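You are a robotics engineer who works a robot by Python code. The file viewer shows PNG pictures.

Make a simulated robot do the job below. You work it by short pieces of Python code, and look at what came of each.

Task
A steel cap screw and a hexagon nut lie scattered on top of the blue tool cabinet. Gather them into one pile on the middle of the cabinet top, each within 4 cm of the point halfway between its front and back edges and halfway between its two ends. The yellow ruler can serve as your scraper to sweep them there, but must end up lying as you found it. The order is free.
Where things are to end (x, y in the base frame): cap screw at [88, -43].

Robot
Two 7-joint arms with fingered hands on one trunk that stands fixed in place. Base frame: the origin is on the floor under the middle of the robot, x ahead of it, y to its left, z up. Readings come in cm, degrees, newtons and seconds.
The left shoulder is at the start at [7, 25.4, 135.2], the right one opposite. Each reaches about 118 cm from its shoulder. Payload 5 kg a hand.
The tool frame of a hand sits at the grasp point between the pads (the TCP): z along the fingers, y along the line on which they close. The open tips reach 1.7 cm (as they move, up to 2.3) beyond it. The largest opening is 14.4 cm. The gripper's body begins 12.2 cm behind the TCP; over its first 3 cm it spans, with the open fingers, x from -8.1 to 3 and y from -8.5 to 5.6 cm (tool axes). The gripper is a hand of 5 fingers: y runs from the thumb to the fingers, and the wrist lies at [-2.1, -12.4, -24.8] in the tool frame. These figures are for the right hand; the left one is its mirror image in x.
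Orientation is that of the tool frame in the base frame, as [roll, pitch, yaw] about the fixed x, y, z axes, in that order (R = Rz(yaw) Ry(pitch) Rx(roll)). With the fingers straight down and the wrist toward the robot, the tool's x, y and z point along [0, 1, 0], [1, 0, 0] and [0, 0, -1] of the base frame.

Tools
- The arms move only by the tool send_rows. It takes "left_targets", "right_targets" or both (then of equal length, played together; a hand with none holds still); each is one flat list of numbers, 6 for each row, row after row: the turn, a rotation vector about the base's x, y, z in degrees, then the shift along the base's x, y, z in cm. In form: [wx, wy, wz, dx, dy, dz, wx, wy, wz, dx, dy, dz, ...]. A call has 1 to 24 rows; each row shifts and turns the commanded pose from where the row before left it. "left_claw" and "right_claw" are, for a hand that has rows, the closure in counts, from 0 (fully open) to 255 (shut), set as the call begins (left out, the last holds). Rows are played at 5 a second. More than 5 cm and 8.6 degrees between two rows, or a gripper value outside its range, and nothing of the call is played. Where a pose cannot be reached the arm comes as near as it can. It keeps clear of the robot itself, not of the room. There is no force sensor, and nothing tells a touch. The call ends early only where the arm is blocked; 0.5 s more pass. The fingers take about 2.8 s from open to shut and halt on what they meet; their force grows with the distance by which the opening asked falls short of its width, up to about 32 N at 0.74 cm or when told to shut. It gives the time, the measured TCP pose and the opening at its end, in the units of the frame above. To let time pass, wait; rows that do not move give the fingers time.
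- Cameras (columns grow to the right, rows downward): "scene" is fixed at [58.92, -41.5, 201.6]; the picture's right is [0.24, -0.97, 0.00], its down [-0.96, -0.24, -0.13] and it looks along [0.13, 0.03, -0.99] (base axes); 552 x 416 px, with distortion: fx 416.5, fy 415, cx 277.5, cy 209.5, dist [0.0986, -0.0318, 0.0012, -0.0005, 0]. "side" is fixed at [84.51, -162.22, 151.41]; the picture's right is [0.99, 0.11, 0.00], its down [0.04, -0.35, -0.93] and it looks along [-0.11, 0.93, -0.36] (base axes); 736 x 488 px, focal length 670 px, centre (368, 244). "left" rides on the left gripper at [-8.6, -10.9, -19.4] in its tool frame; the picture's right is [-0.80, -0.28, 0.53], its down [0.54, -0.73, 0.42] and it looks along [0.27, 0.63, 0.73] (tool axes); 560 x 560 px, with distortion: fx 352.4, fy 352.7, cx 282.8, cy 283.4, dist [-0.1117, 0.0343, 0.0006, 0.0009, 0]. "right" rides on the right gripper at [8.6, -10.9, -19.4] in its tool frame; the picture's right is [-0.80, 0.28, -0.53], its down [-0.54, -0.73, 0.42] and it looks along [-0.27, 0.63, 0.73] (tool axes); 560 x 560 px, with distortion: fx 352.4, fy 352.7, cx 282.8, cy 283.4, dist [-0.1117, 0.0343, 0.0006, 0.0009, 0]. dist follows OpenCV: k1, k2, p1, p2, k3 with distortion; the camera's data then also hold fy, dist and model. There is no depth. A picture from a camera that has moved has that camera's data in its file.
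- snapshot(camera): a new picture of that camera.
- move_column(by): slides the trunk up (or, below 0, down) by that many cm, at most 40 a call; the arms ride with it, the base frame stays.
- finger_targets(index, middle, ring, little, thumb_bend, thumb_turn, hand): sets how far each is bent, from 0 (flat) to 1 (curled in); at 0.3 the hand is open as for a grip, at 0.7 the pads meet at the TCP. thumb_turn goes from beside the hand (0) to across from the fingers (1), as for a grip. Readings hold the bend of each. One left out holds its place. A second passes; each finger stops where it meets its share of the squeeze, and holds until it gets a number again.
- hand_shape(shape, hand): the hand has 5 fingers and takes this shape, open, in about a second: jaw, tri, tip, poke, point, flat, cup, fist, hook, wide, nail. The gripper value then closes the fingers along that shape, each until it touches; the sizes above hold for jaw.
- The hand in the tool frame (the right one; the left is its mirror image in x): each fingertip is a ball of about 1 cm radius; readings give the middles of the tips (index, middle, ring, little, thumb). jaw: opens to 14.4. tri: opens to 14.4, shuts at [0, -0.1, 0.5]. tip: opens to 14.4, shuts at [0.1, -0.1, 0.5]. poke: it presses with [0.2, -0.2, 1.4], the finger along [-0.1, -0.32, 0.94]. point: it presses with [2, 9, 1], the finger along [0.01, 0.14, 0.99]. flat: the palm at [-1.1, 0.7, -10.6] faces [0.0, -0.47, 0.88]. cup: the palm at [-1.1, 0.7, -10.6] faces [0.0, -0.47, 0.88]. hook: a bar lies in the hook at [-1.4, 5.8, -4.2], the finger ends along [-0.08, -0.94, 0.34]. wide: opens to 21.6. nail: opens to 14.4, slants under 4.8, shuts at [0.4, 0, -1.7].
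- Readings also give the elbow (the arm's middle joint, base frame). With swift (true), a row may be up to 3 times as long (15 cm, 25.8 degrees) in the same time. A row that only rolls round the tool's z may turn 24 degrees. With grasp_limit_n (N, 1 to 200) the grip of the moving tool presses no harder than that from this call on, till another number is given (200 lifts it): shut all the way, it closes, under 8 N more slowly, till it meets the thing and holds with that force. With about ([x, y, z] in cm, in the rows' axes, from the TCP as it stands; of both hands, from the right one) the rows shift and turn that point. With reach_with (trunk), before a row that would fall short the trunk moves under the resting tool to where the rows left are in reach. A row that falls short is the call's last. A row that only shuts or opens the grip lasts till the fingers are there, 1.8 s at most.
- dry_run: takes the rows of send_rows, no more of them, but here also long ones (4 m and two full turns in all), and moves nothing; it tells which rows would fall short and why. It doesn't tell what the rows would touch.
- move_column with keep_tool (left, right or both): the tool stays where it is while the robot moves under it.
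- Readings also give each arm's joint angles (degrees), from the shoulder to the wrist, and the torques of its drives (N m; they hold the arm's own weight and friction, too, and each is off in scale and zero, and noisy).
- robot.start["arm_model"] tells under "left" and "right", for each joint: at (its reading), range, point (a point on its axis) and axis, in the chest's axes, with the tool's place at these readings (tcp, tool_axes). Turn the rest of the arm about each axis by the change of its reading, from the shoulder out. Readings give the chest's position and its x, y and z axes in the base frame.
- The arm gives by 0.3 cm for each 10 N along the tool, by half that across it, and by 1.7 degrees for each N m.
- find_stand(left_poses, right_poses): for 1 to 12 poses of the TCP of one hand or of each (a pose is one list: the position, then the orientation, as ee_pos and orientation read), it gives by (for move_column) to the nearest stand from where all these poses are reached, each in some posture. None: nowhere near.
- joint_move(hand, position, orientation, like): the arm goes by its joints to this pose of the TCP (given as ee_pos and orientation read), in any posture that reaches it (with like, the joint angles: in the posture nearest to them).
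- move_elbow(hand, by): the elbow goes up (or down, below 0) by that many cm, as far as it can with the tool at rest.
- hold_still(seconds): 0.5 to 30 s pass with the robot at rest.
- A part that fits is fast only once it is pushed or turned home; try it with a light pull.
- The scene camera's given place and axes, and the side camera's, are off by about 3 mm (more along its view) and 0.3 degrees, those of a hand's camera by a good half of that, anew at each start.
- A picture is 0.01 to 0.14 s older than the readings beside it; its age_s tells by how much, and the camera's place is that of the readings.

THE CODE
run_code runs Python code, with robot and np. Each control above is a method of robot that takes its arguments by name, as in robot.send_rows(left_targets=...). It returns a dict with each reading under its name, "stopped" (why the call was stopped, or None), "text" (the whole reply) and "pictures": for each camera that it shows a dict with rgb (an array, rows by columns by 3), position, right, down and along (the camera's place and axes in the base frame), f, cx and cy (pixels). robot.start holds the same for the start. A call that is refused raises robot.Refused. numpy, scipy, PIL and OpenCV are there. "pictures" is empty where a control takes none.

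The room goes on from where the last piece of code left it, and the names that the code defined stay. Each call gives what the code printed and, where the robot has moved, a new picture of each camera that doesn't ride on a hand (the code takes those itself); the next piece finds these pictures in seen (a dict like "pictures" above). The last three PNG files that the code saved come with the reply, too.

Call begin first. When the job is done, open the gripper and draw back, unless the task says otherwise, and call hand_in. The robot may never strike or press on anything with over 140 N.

Request:
begin()

```text
The code runs in /workdir/runs/start0.
time: 0.0
left_ee_pos: [82.97, -7.56, 123.14]
left_orientation: [-179.8, -0.2, 90.0]
left_grip_width: 14.35
left_shape: jaw
left_bend: [0.3, 0.3, 0.3, 0.3, 0.3, 0.97]
left_fingertips: [[-0.94, 7.99, 0.5], [1.58, 8.17, 0.57], [3.88, 8.37, 0.11], [6.04, 8.03, -2.65], [0.02, -8.4, 0.36]]
left_joint angles: [74.6, 5.6, -50.6, 85.1, 32.5, -104.8, 51.7]
left_joint torques: [55.91, 0.69, 13.52, 8.17, -1.52, 1.96, 0.06]
left_elbow: [52.73, 27.46, 124.86]
right_ee_pos: [46.72, -69.92, 117.92]
right_orientation: [-180.0, 0.0, 90.0]
right_grip_width: 14.39
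right_shape: jaw
right_bend: [0.3, 0.3, 0.3, 0.3, 0.3, 0.97]
right_fingertips: [[0.91, 8.14, 0.56], [-1.59, 8.21, 0.59], [-3.86, 8.3, -0.04], [-6.08, 8.03, -2.54], [-0.03, -8.34, 0.33]]
right_joint angles: [46.0, 123.1, -56.5, 115.7, 110.8, -38.7, -4.3]
right_joint torques: [5.36, 30.42, 15.71, -5.96, 0.22, 2.17, 0.08]
right_elbow: [-8.01, -66.25, 152.53]
trunk travel left (down, up): [-45.0, 49.0]
chest position: [0.73, -0.42, 135.21]
chest axes: [[1.0, 0.0, -0.0044], [0.0, 1.0, 0.0031], [0.0044, -0.0031, 1.0]]
at 0 s; pictures: scene, side
```

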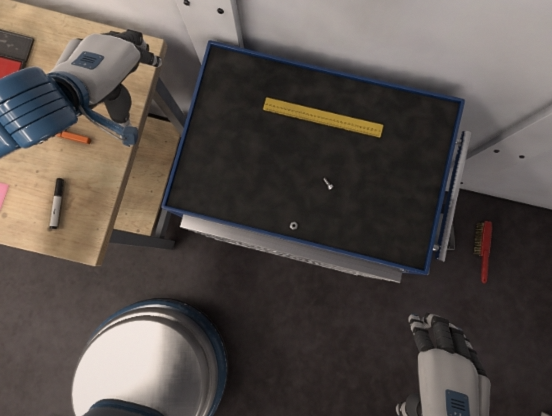

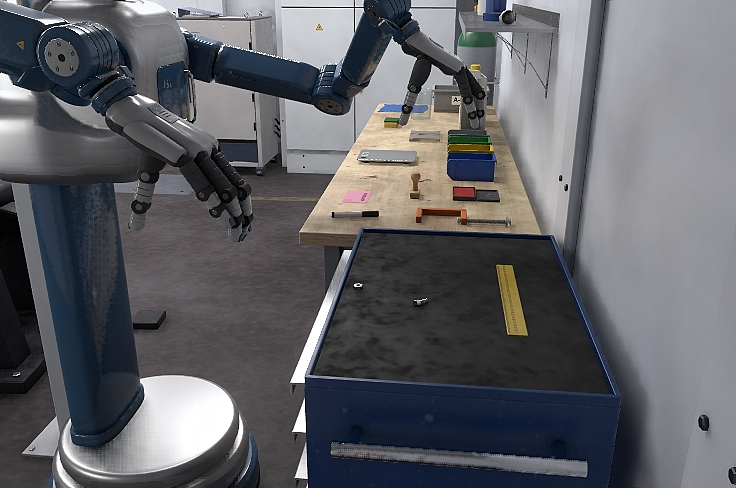

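```python
import numpy as np, cv2
from PIL import Image
from scipy.spatial.transform import Rotation as Rot
st=robot.start
print(st.keys())
for k,p in st['pictures'].items():
    print(k,{a:b for a,b in p.items() if a!='rgb'})
print(st['arm_model'])
P0=st['pictures']
def crop(p,box,s,name):
    im=Image.fromarray(p['rgb']).crop(box)
    im=im.resize((int(im.width*s),int(im.height*s)),Image.BICUBIC); im.save(name)
crop(P0['scene'],(150,30,490,300),4,'a.png')
crop(P0['side'],(280,210,640,420),4,'b.png')
```

```text
dict_keys(['stopped', 'text', 'time', 'left_ee_pos', 'left_orientation', 'left_grip_width', 'left_shape', 'left_bend', 'left_fingertips', 'left_joint angles', 'left_joint torques', 'left_elbow', 'right_ee_pos', 'right_orientation', 'right_grip_width', 'right_shape', 'right_bend', 'right_fingertips', 'right_joint angles', 'right_joint torques', 'right_elbow', 'trunk travel left (down, up)', 'chest position', 'chest axes', 'pictures', 'arm_model'])
scene {'position': array([ 58.92, -41.5 , 201.6 ]), 'right': array([ 0.2411, -0.9705,  0.    ]), 'down': array([-0.9624, -0.2391, -0.1291]), 'along': array([ 0.1253,  0.0311, -0.9916]), 'f': 416.5, 'cx': 277.5, 'cy': 209.5, 'fy': 415.0, 'dist': array([ 0.0986, -0.0318,  0.0012, -0.0005,  0.    ]), 'model': 'radial', 'age_s': 0.032}
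right {'position': array([ 35.98, -61.36, 137.36]), 'right': array([ 0.2831, -0.7974,  0.5329]), 'down': array([-0.726 , -0.5412, -0.4242]), 'along': array([ 0.6267, -0.2668, -0.7322]), 'f': 352.4, 'cx': 282.8, 'cy': 283.4, 'fy': 352.7, 'dist': array([-0.1117,  0.0343,  0.0006,  0.0009,  0.    ]), 'model': 'radial', 'age_s': 0.044}
left {'position': array([ 72.37, -16.11, 142.62]), 'right': array([-0.2851, -0.7957, -0.5344]), 'down': array([-0.7256,  0.5435, -0.4221]), 'along': array([ 0.6263,  0.2675, -0.7323]), 'f': 352.4, 'cx': 282.8, 'cy': 283.4, 'fy': 352.7, 'dist': array([-0.1117,  0.0343,  0.0006,  0.0009,  0.    ]), 'model': 'radial', 'age_s': 0.032}
side {'position': array([  84.51, -162.22,  151.41]), 'right': array([0.9935, 0.114 , 0.    ]), 'down': array([ 0.0405, -0.3532, -0.9347]), 'along': array([-0.1065,  0.9286, -0.3555]), 'f': 670.4, 'cx': 368.0, 'cy': 244.0, 'age_s': 0.044}
{'left': {'at': [74.56, 5.58, -50.58, 85.06, 32.46, -104.79, 51.7], 'range': [[-66.0, 170.0], [-23.0, 147.0], [-147.0, 147.0], [2.0, 144.0], [-164.0, 164.0], [-115.0, 115.0], [-172.0, 172.0]], 'point': [[6.41, 17.59, 0.02], [6.41, 25.8, -0.01], [19.89, 27.15, -3.67], [52.2, 27.61, -10.13], [59.92, 17.73, -3.33], [69.34, -4.47, 13.44], [72.69, -4.49, 9.08]], 'axis': [[0.0, -1.0, 0.0031], [0.2619, 0.003, 0.9651], [-0.9605, -0.0964, 0.261], [-0.1427, -0.6344, -0.7597], [-0.3206, 0.7558, -0.5709], [-0.623, -0.6223, -0.474], [-0.608, 0.004, 0.7939]], 'slides': [False, False, False, False, False, False, False], 'tcp': [81.96, -6.72, -11.27], 'tool_axes': [[-0.0001, 1.0, -0.0051], [1.0, 0.0001, 0.0078], [0.0078, -0.0051, -1.0]]}, 'right': {'at': [45.97, 123.11, -56.51, 115.69, 110.83, -38.72, -4.31], 'range': [[-66.0, 170.0], [-23.0, 147.0], [-147.0, 147.0], [2.0, 144.0], [-164.0, 164.0],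 [-115.0, 115.0], [-172.0, 172.0]], 'point': [[6.4, -16.75, 0.13], [6.4, -24.95, 0.15], [0.87, -36.69, 5.49], [-8.94, -65.7, 17.67], [4.56, -69.71, 15.43], [33.05, -71.12, 8.37], [36.39, -71.14, 4.01]], 'axis': [[0.0, -1.0, 0.0031], [-0.6918, -0.0023, -0.7221], [-0.3945, -0.8364, 0.3805], [0.2432, 0.3043, 0.921], [0.9695, -0.0481, -0.2401], [-0.0596, -0.9974, -0.0408], [0.6079, -0.0039, -0.794]], 'slides': [False, False, False, False, False, False, False], 'tcp': [45.66, -69.11, -16.36], 'tool_axes': [[0.0, 1.0, -0.0049], [1.0, 0.0001, 0.0076], [0.0076, -0.0049, -1.0]]}}
at 0 s; pictures: a.png, b.png
```

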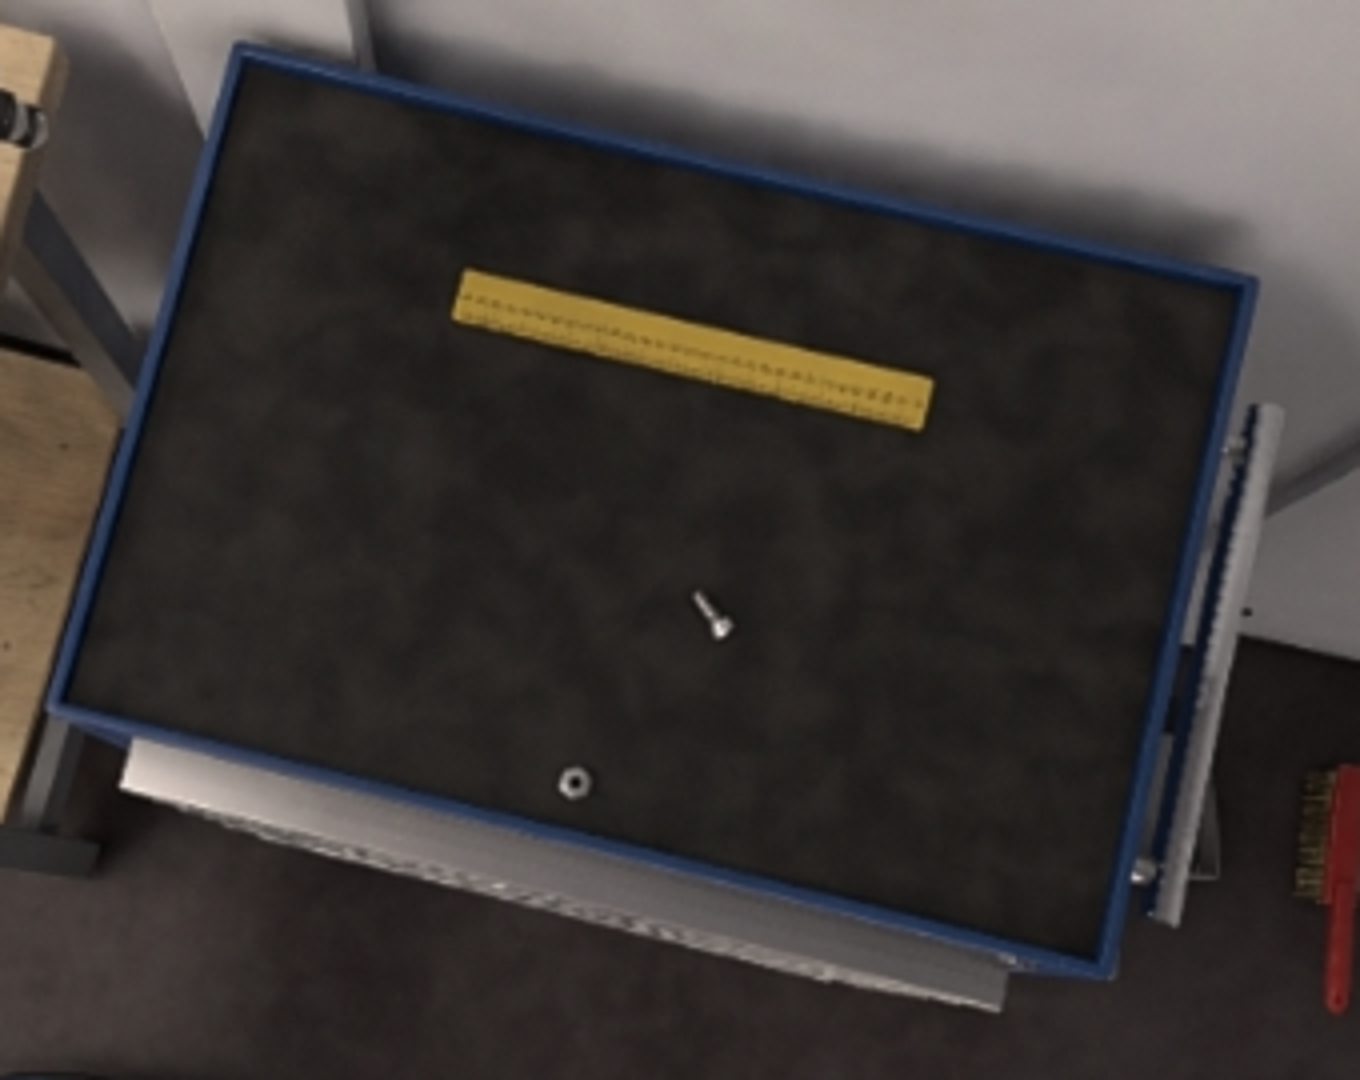

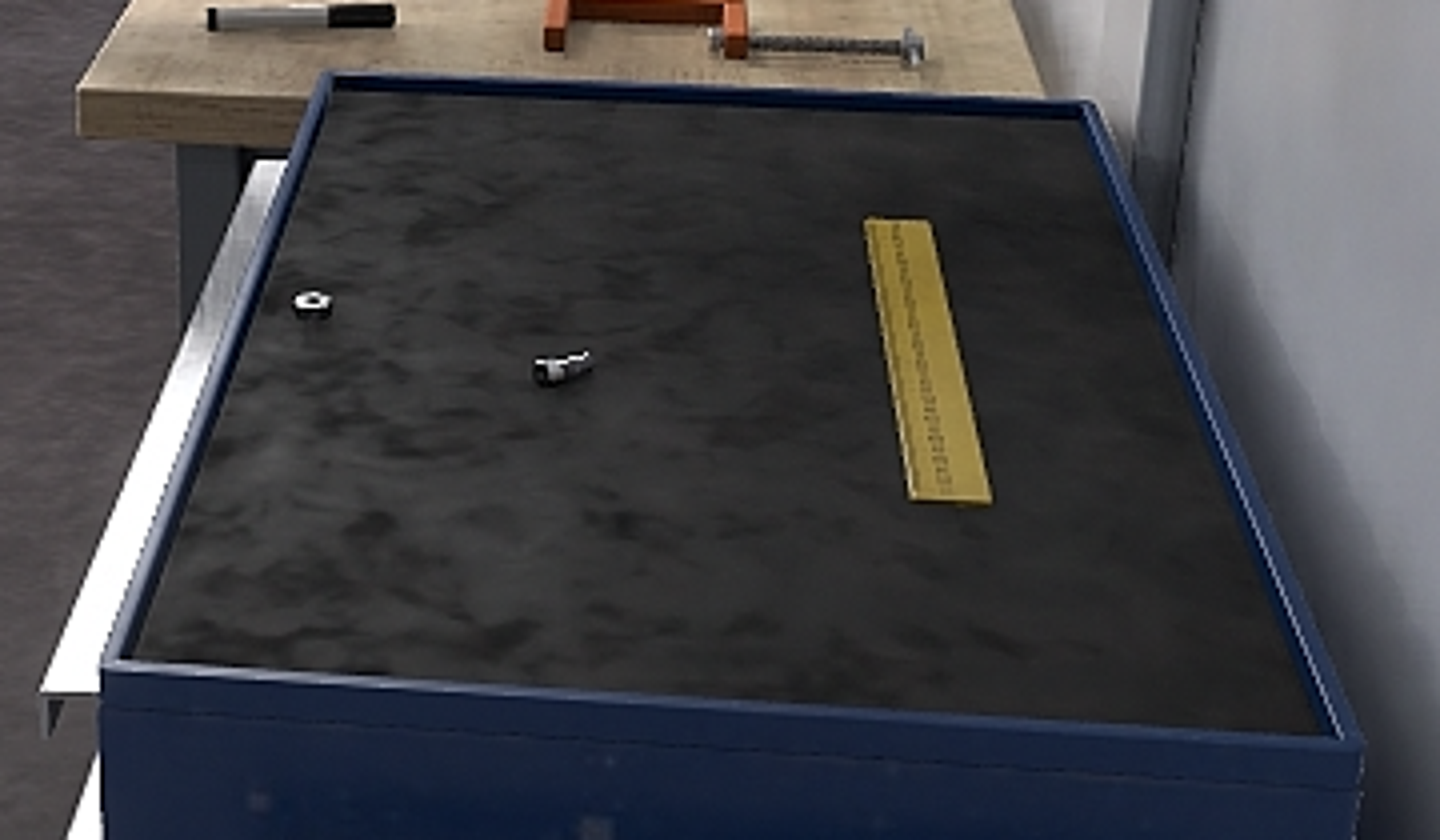

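```python
def ray(p,u,v):
    K=np.array([[p['f'],0,p['cx']],[0,p.get('fy',p['f']),p['cy']],[0,0,1.]])
    d=np.array(p.get('dist',np.zeros(5)),float)
    xy=cv2.undistortPointsIter(np.array([[[u,v]]],float),K,d,None,None,(3,50,1e-9))[0,0]
    r=xy[0]*np.array(p['right'])+xy[1]*np.array(p['down'])+np.array(p['along'])
    return np.array(p['position']),r/np.linalg.norm(r)
def proj(p,X):
    X=np.atleast_2d(X)-np.array(p['position'])
    c=np.stack([X@p['right'],X@p['down'],X@p['along']],1)
    K=np.array([[p['f'],0,p['cx']],[0,p.get('fy',p['f']),p['cy']],[0,0,1.]])
    d=np.array(p.get('dist',np.zeros(5)),float)
    return cv2.projectPoints(c,np.zeros(3),np.zeros(3),K,d)[0][:,0]
def tri(*obs):
    A=np.zeros((3,3));b=np.zeros(3);rs=[]
    for p,u,v in obs:
        o,r=ray(p,u,v);M=np.eye(3)-np.outer(r,r);A+=M;b+=M@o;rs.append((o,M))
    X=np.linalg.solve(A,b)
    return X,[round(float(np.linalg.norm(M@(X-o))),2) for o,M in rs]
def onz(p,u,v,z):
    o,r=ray(p,u,v);return o+r*(z-o[2])/r[2]
np.set_printoptions(precision=2,suppress=True)
sa=lambda x,y:(P0['scene'],150+x/4-.5,30+y/4-.5)
sb=lambda x,y:(P0['side'],280+x/4-.5,210+y/4-.5)
pts={'FL':((48,712),(326,72)),'BL':((236,42),(1092,101)),'BR':((1259,277),(1362,743)),'FR':((1113,976),(103,663)),
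'nut':((575,782),(313,300)),'head':((722,627),(546,370)),'tip':((697,594),(590,360)),
'r1':((452,319),(864,219)),'r2':((466,268),(929,220)),'r3':((935,378),(993,503)),'r4':((922,431),(910,499))}
X={}
for k,(a,b) in pts.items():
    X[k],e=tri(sa(*a),sb(*b));print(k,X[k],e)
print((X['FL']+X['BL']+X['BR']+X['FR'])/4)
```

```text
FL [65.46 -9.91 97.33] [0.13, 0.13]
BL [111.02  -9.92  97.46] [0.28, 0.28]
BR [110.97 -77.49  97.71] [0.26, 0.26]
FR [ 65.5  -77.54  97.7 ] [0.09, 0.09]
nut [ 69.03 -43.06  97.23] [0.21, 0.21]
head [ 80.83 -49.76  97.33] [0.28, 0.28]
tip [ 82.71 -47.74  96.97] [0.18, 0.18]
r1 [ 96.68 -28.06  96.71] [0.23, 0.23]
r2 [100.12 -28.13  96.86] [0.29, 0.29]
r3 [100.16 -59.33  96.8 ] [0.28, 0.28]
r4 [ 96.63 -59.31  96.73] [0.2, 0.2]
[ 88.24 -43.71  97.55]
at 0 s; pictures: none, as the robot has not moved
```

```python
def Rof(o): return Rot.from_euler('xyz',o,degrees=True)
last=dict(st)
cmd={h:[np.array(st[h+'_ee_pos'],float),Rof(st[h+'_orientation'])] for h in('left','right')}
def show(r,h='right'):
    print('stopped',r['stopped'],'t',r.get('time'),h,r[h+'_ee_pos'],r[h+'_orientation'],'w',r[h+'_grip_width'],'bend',r[h+'_bend'])
    print('  tips',r[h+'_fingertips'],'\n  q',r[h+'_joint angles'],'tau',r[h+'_joint torques'],'elbow',r[h+'_elbow'])
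def mkrows(h,pos,R=None,step=3.0,astep=6.0):
    p0,R0=cmd[h]
    R=R0 if R is None else R
    d=np.array(pos,float)-p0; w=(R*R0.inv()).as_rotvec(degrees=True)
    n=max(1,int(np.ceil(max(np.linalg.norm(d)/step,np.linalg.norm(w)/astep)-1e-6)))
    return [list(w/n)+list(d/n)]*n,R
def go(h,pos,R=None,step=3.0,astep=6.0,quiet=False,**kw):
    global last
    rows,R=mkrows(h,pos,R,step,astep)
    for i in range(0,len(rows),24):
        ch=rows[i:i+24]
        r=robot.send_rows(**{h+'_targets':[float(x) for row in ch for x in row]},**kw)
        last=r
        if r['stopped']:
            print(r['text']); cmd[h]=[np.array(r[h+'_ee_pos'],float),Rof(r[h+'_orientation'])]; return r
    cmd[h]=[np.array(pos,float),R]
    if not quiet: show(r,h)
    return r
def dry(h,pos,R=None):
    rows,R=mkrows(h,pos,R,8,15)
    r=robot.dry_run(**{h+'_targets':[float(x) for row in rows for x in row]});print(r['text'])
def snap(c,name=None,box=None,s=2):
    p=robot.snapshot(camera=c)['pictures'][c]
    if name: crop(p,box or (0,0,p['rgb'].shape[1],p['rgb'].shape[0]),s,name)
    return p
R0=Rof([180,0,90])
dry('right',[85,-48,112],R0)
r=robot.hand_shape(shape='nail',hand='right');print(r['text'])
r=go('right',[72,-50,114],R0)
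pr1=snap('right','a.png');pl=snap('left','b.png')
```

```text
every row is in reach
right fingertips at the last pose, as now bent (base frame): [[92.9, -46.9, 111.7], [93.0, -49.4, 111.6], [93.1, -51.7, 112.2], [92.8, -53.9, 114.8], [76.5, -47.8, 111.9]]
time: 0.9
left_ee_pos: [82.96, -7.52, 123.12]
left_orientation: [-179.8, -0.2, 90.0]
left_grip_width: 14.35
left_shape: jaw
left_bend: [0.3, 0.3, 0.3, 0.3, 0.3, 0.97]
left_fingertips: [[-0.94, 7.99, 0.5], [1.58, 8.17, 0.57], [3.88, 8.37, 0.11], [6.04, 8.03, -2.65], [0.02, -8.4, 0.36]]
left_joint angles: [74.6, 5.6, -50.6, 85.0, 32.5, -104.8, 51.6]
left_joint torques: [55.7, 0.33, 13.79, 8.17, -1.51, 1.97, 0.01]
left_elbow: [52.73, 27.46, 124.86]
right_ee_pos: [46.7, -69.93, 117.93]
right_orientation: [-180.0, 0.0, 89.9]
right_grip_width: 13.98
right_shape: nail
right_bend: [0.32, 0.9, 0.94, 0.92, 0.31, 0.97]
right_fingertips: [[0.09, 7.63, 0.64], [-1.33, -0.5, -6.04], [-3.59, -1.02, -7.56], [-5.18, -1.33, -7.88], [-0.03, -8.34, 0.33]]
right_joint angles: [45.9, 123.1, -56.5, 115.7, 110.8, -38.7, -4.2]
right_joint torques: [4.8, 30.06, 16.5, -6.52, 0.27, 2.15, -0.08]
right_elbow: [-8.01, -66.25, 152.53]
trunk travel left (down, up): [-45.0, 49.0]
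chest position: [0.72, -0.43, 135.21]
chest axes: [[1.0, 0.0, -0.0043], [0.0, 1.0, 0.0031], [0.0043, -0.0031, 1.0]]
stopped None t 4.4 right [71.93, -49.82, 114.26] [-180.0, 0.0, 90.0] w 13.98 bend [0.32, 0.93, 0.95, 0.96, 0.32, 0.97]
  tips [[-0.02, 7.56, 0.55], [-1.18, -0.47, -6.7], [-3.57, -0.97, -7.83], [-5.07, -1.19, -8.72], [-0.03, -8.34, 0.33]] 
  q [41.0, 67.0, -23.2, 108.7, 61.8, -80.8, 26.6] tau [21.0, 27.14, 16.48, 3.51, -1.09, 1.99, -0.01] elbow [22.34, -67.85, 122.94]
at 4 s; pictures: scene, side, a.png, b.png
```

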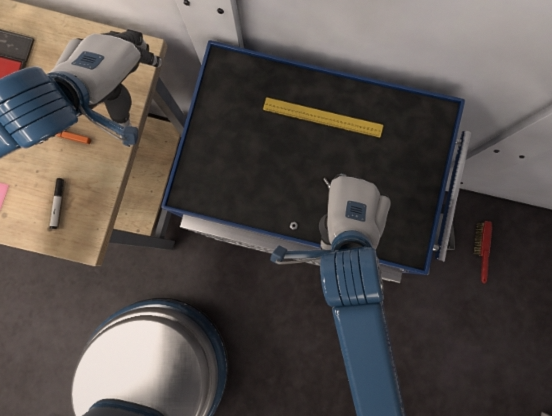

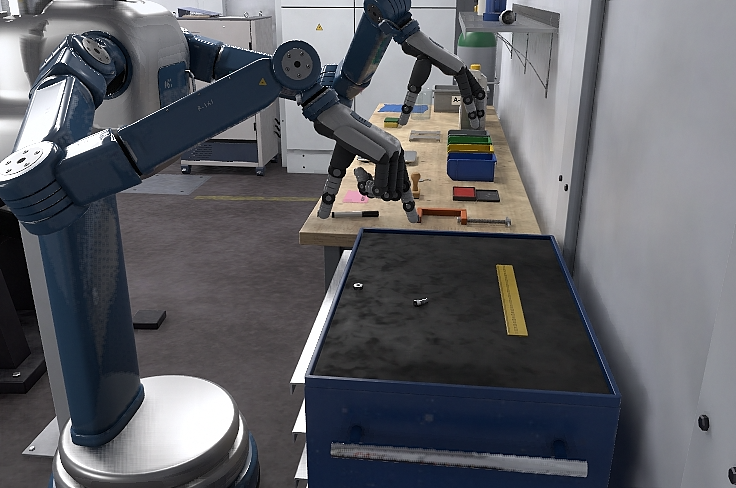

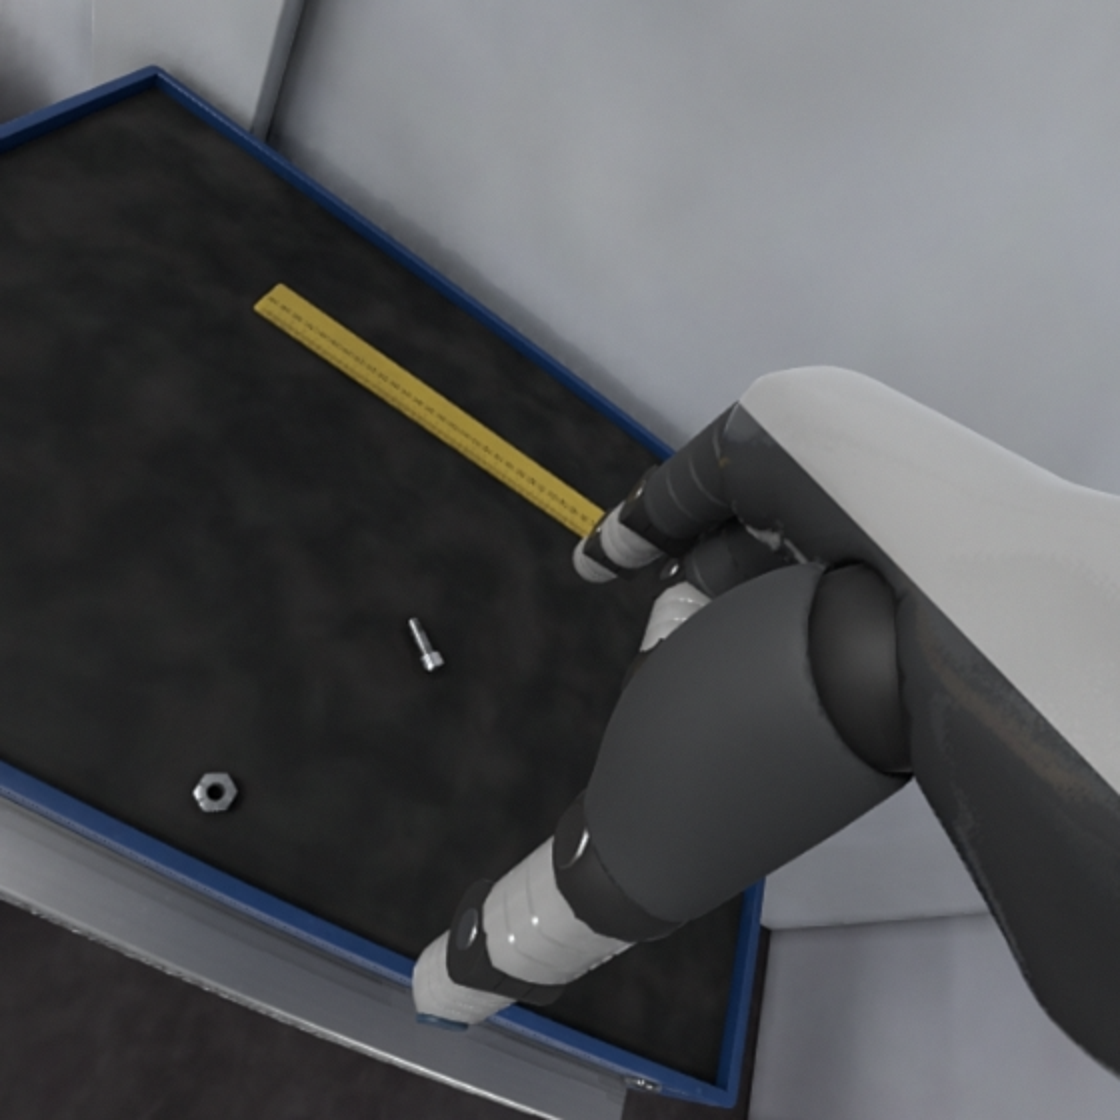

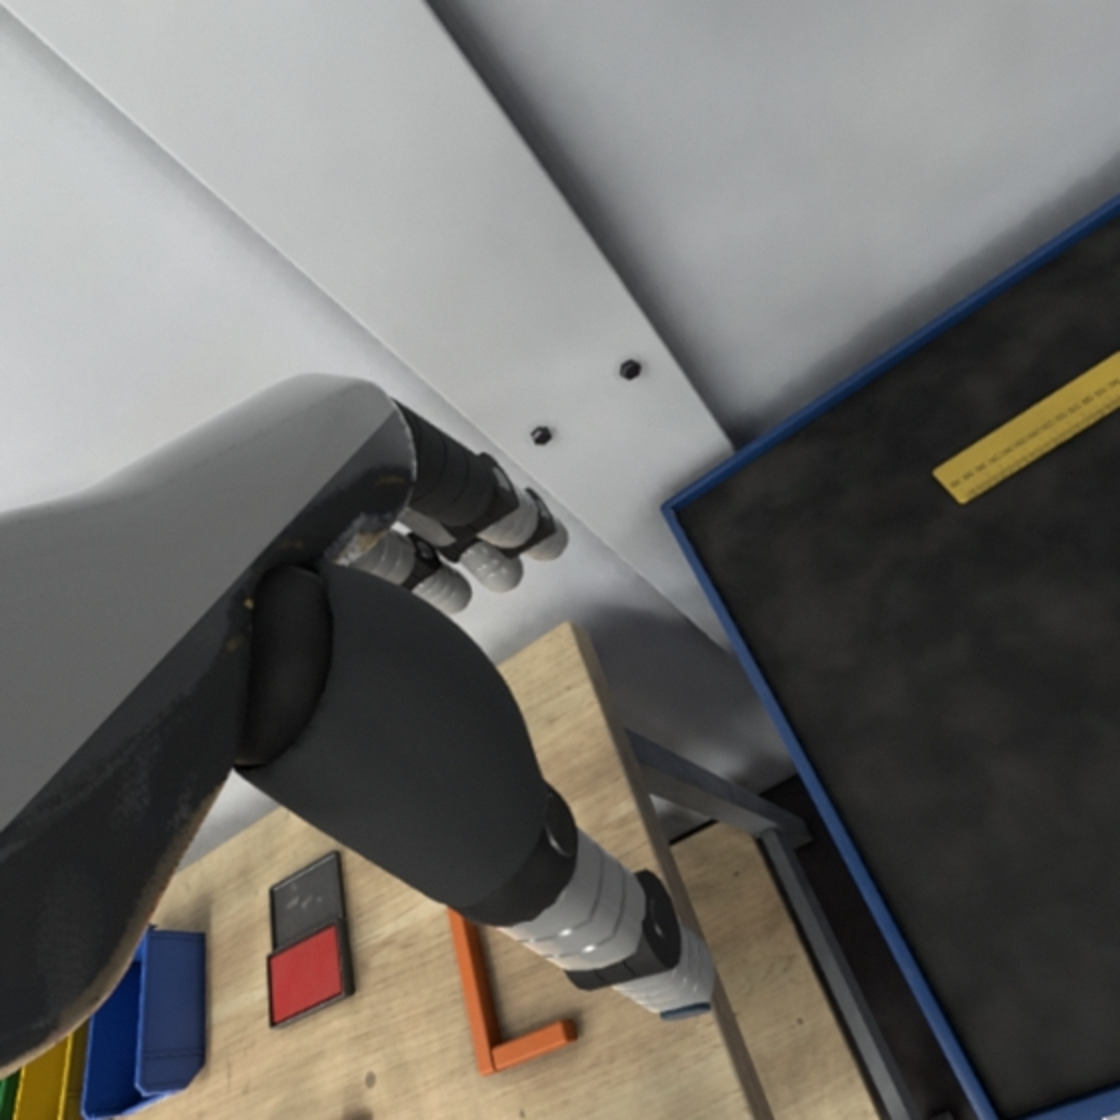

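```python
def claw(h,c,n=3,**kw):
    global last
    last=robot.send_rows(**{h+'_targets':[0.]*6*n,h+'_claw':c},**kw);return last
ims=[]
for c in (140,160,170,180,195,220,255):
    r=claw('right',c,6)
    print(c,r['right_grip_width'],r['right_fingertips'][0],r['right_fingertips'][4],r['right_bend'],r['right_ee_pos'])
    if c in(160,170,195,255):
        p=snap('side'); ims.append(cv2.resize(p['rgb'][140:240,320:440],None,fx=6,fy=6,interpolation=cv2.INTER_CUBIC))
        if c==170: snap('right','b.png')
Image.fromarray(np.vstack([np.hstack(ims[:2]),np.hstack(ims[2:])])).save('a.png')
s1=lambda x,y:(pr1,x/2-.5,y/2-.5)
for k,a in {'nut':(215,791),'r1':(254,307),'r2':(281,283),'BL':(153,66),'FR':(735,1107),'head':(432,661),'tip':(412,620)}.items():
    print(k,tri(sa(*pts[k][0]),sb(*pts[k][1]),s1(*a)),tri(sb(*pts[k][1]),s1(*a)))
```

```text
140 6.46 [-0.01, 4.31, -0.16] [0.03, -4.42, -0.11] [0.54, 0.93, 0.95, 0.96, 0.48, 1.0] [71.84, -49.85, 114.06]
160 5.31 [0.08, 3.64, -1.08] [0.09, -3.84, -1.22] [0.62, 0.93, 0.95, 0.96, 0.46, 1.0] [71.84, -49.87, 114.07]
170 4.51 [0.3, 3.44, -1.59] [0.19, -3.49, -1.83] [0.67, 0.93, 0.95, 0.96, 0.48, 1.0] [71.84, -49.87, 114.07]
180 4.23 [0.19, 3.16, -1.58] [0.22, -3.17, -1.81] [0.69, 0.93, 0.95, 0.96, 0.48, 1.0] [71.84, -49.87, 114.07]
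195 3.17 [0.32, 2.7, -1.61] [0.36, -2.91, -1.79] [0.71, 0.93, 0.95, 0.96, 0.48, 1.0] [71.84, -49.87, 114.07]
220 1.99 [0.4, 2.04, -1.48] [0.3, -2.18, -1.72] [0.72, 0.93, 0.95, 0.96, 0.49, 1.0] [71.84, -49.87, 114.07]
255 0.0 [0.64, 0.48, -1.69] [0.27, -0.8, -1.91] [0.76, 0.99, 1.0, 1.0, 0.57, 1.0] [71.84, -49.87, 114.07]
nut (array([ 68.92, -42.64,  97.01]), [0.51, 0.16, 0.44]) (array([ 68.74, -42.25,  96.84]), [0.03, 0.03])
r1 (array([ 96.63, -27.57,  96.43]), [0.58, 0.13, 0.5]) (array([ 96.54, -27.07,  96.21]), [0.0, 0.0])
r2 (array([100.07, -27.57,  96.5 ]), [0.68, 0.16, 0.58]) (array([ 99.95, -27.03,  96.27]), [0.04, 0.04])
BL (array([110.97,  -9.23,  97.06]), [0.77, 0.08, 0.71]) (array([111.  ,  -8.39,  96.71]), [0.08, 0.08])
FR (array([ 65.4 , -77.15,  97.17]), [0.56, 0.25, 0.55]) (array([ 65.22, -76.53,  97.05]), [0.05, 0.05])
head (array([ 80.79, -49.31,  96.99]), [0.59, 0.25, 0.47]) (array([ 80.58, -48.88,  96.87]), [0.06, 0.06])
tip (array([ 82.67, -47.23,  96.61]), [0.59, 0.16, 0.53]) (array([ 82.52, -46.75,  96.45]), [0.01, 0.01])
at 19 s; pictures: scene, side, b.png, a.png
```

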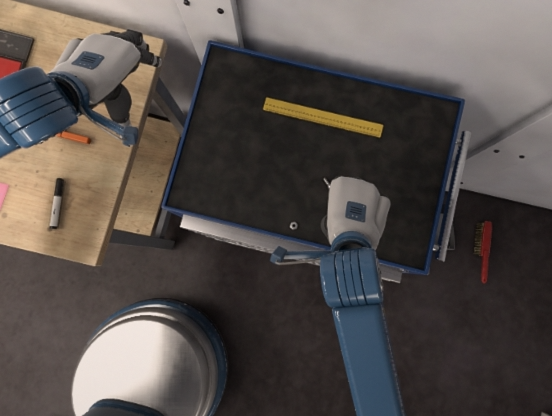

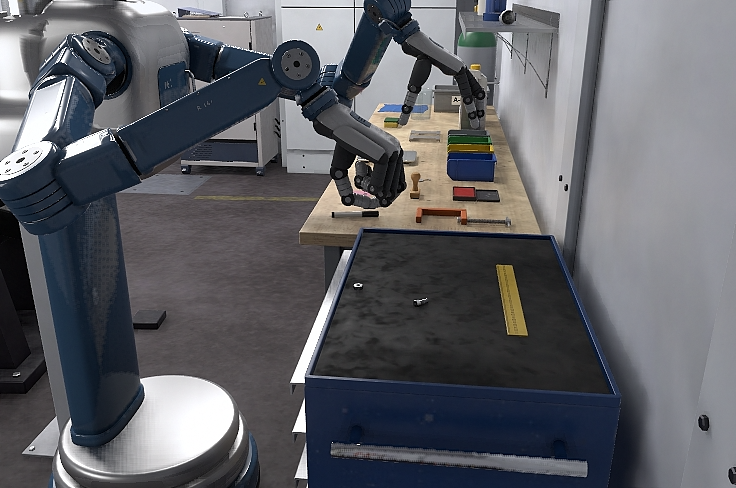

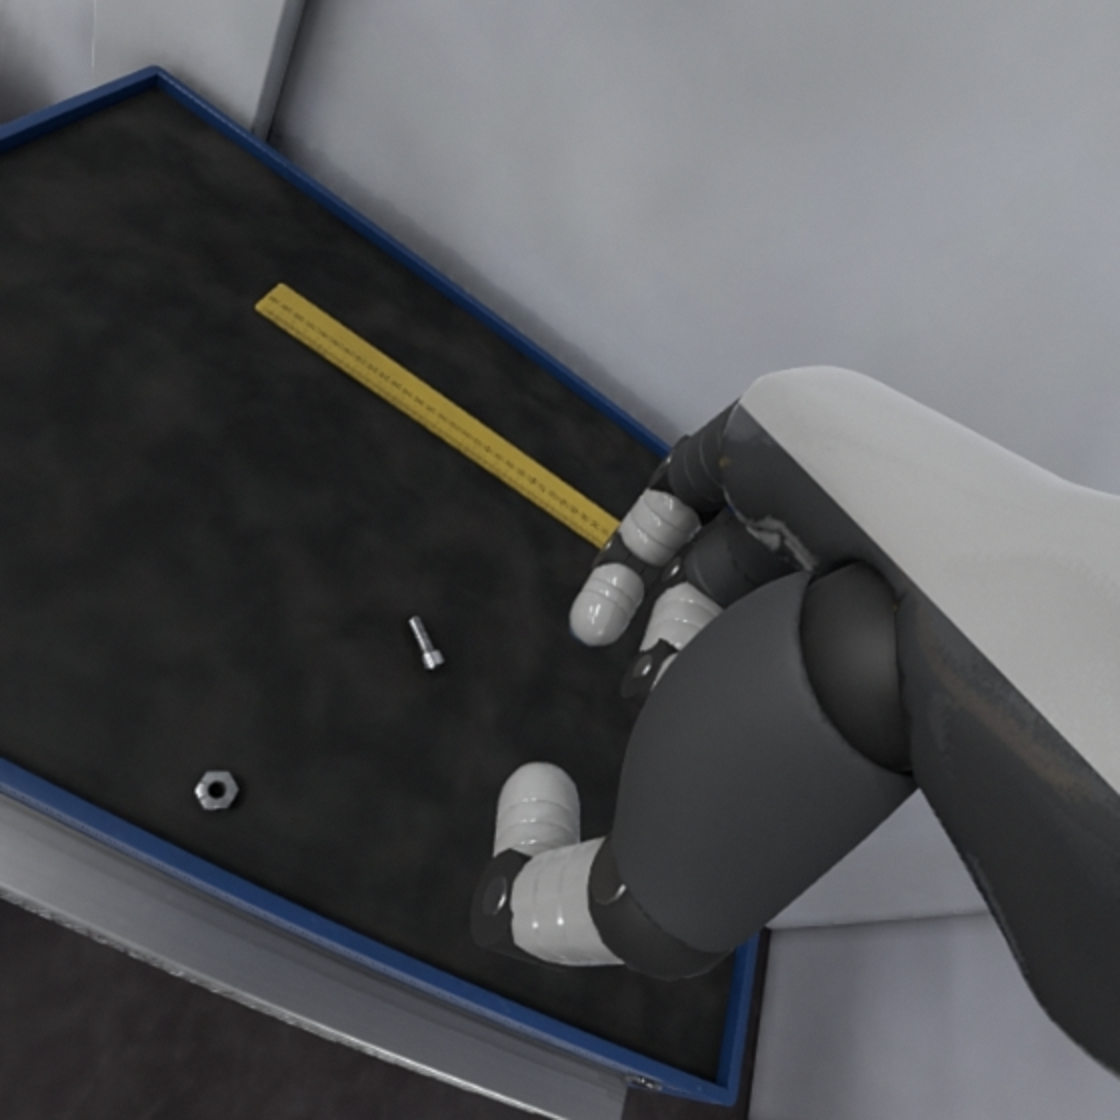

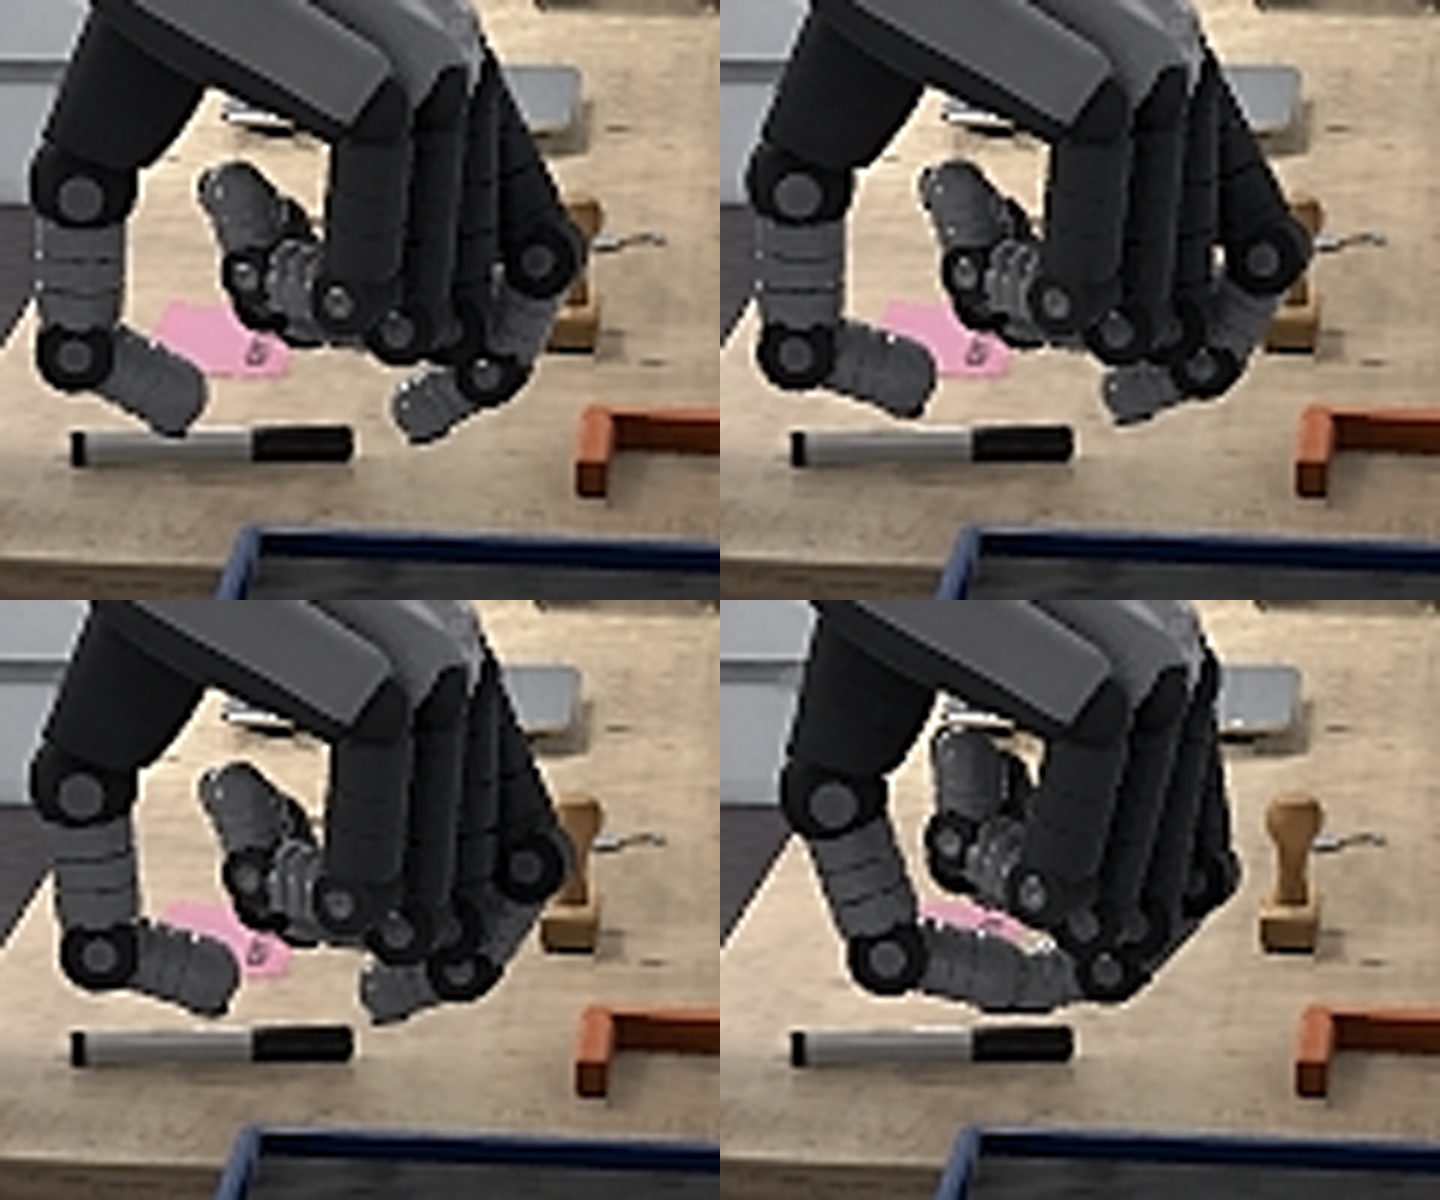

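```python
r=claw('right',150,6)
r=go('right',[80,-58,110],R0); pr2=snap('right','a.png')
r=go('right',[98.3,-58,104],R0); pr3=snap('right','b.png')
r=go('right',[98.3,-43.3,102],R0,right_claw=168); r=claw('right',168,3); show(r); pr4=snap('right','c.png')
```

```text
stopped None t 22.5 right [79.81, -57.8, 110.2] [-179.7, -0.2, 90.1] w 5.97 bend [0.58, 0.93, 0.95, 0.96, 0.48, 1.0]
  tips [[-0.03, 3.97, -0.61], [-1.31, -0.54, -6.7], [-3.47, -1.0, -7.83], [-5.21, -1.28, -8.77], [0.01, -4.12, -0.61]] 
  q [45.6, 60.9, -25.6, 89.7, 60.4, -75.9, 12.2] tau [24.56, 26.63, 15.99, 4.52, -0.52, 2.15, 0.07] elbow [26.6, -65.46, 120.72]
stopped None t 24.3 right [98.32, -57.71, 104.03] [-179.3, -0.4, 90.1] w 5.97 bend [0.58, 0.93, 0.95, 0.96, 0.48, 1.0]
  tips [[-0.03, 3.97, -0.61], [-1.31, -0.54, -6.7], [-3.47, -1.0, -7.83], [-5.21, -1.28, -8.77], [0.01, -4.12, -0.61]] 
  q [65.7, 37.7, -33.1, 46.4, 51.2, -66.7, -6.9] tau [34.12, 13.9, 10.23, 8.79, 0.32, 2.05, -0.06] elbow [42.95, -52.53, 122.36]
stopped None t 25.7 right [98.12, -43.27, 102.11] [-179.9, 0.1, 89.8] w 4.48 bend [0.66, 0.93, 0.95, 0.96, 0.48, 1.0]
  tips [[0.22, 3.38, -1.53], [-1.37, -0.6, -6.62], [-3.65, -1.0, -7.9], [-5.21, -1.28, -8.77], [0.13, -3.5, -1.67]] 
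  q [60.2, 34.4, -36.7, 62.4, 43.8, -69.4, 10.8] tau [34.53, 12.27, 12.64, 8.66, -0.41, 2.07, 0.04] elbow [42.75, -49.91, 117.66]
stopped None t 26.5 right [98.24, -43.2, 102.17] [-180.0, 0.0, 90.0] w 4.5 bend [0.66, 0.93, 0.95, 0.96, 0.48, 1.0]
  tips [[0.21, 3.46, -1.53], [-1.37, -0.6, -6.62], [-3.65, -1.0, -7.9], [-5.21, -1.28, -8.77], [0.15, -3.66, -1.65]] 
  q [60.2, 34.4, -36.6, 62.3, 44.0, -69.4, 10.6] tau [34.39, 11.61, 11.96, 9.41, -0.59, 2.17, 0.03] elbow [43.12, -50.14, 117.58]
at 26 s; pictures: scene, side, a.png, b.png, c.png
```

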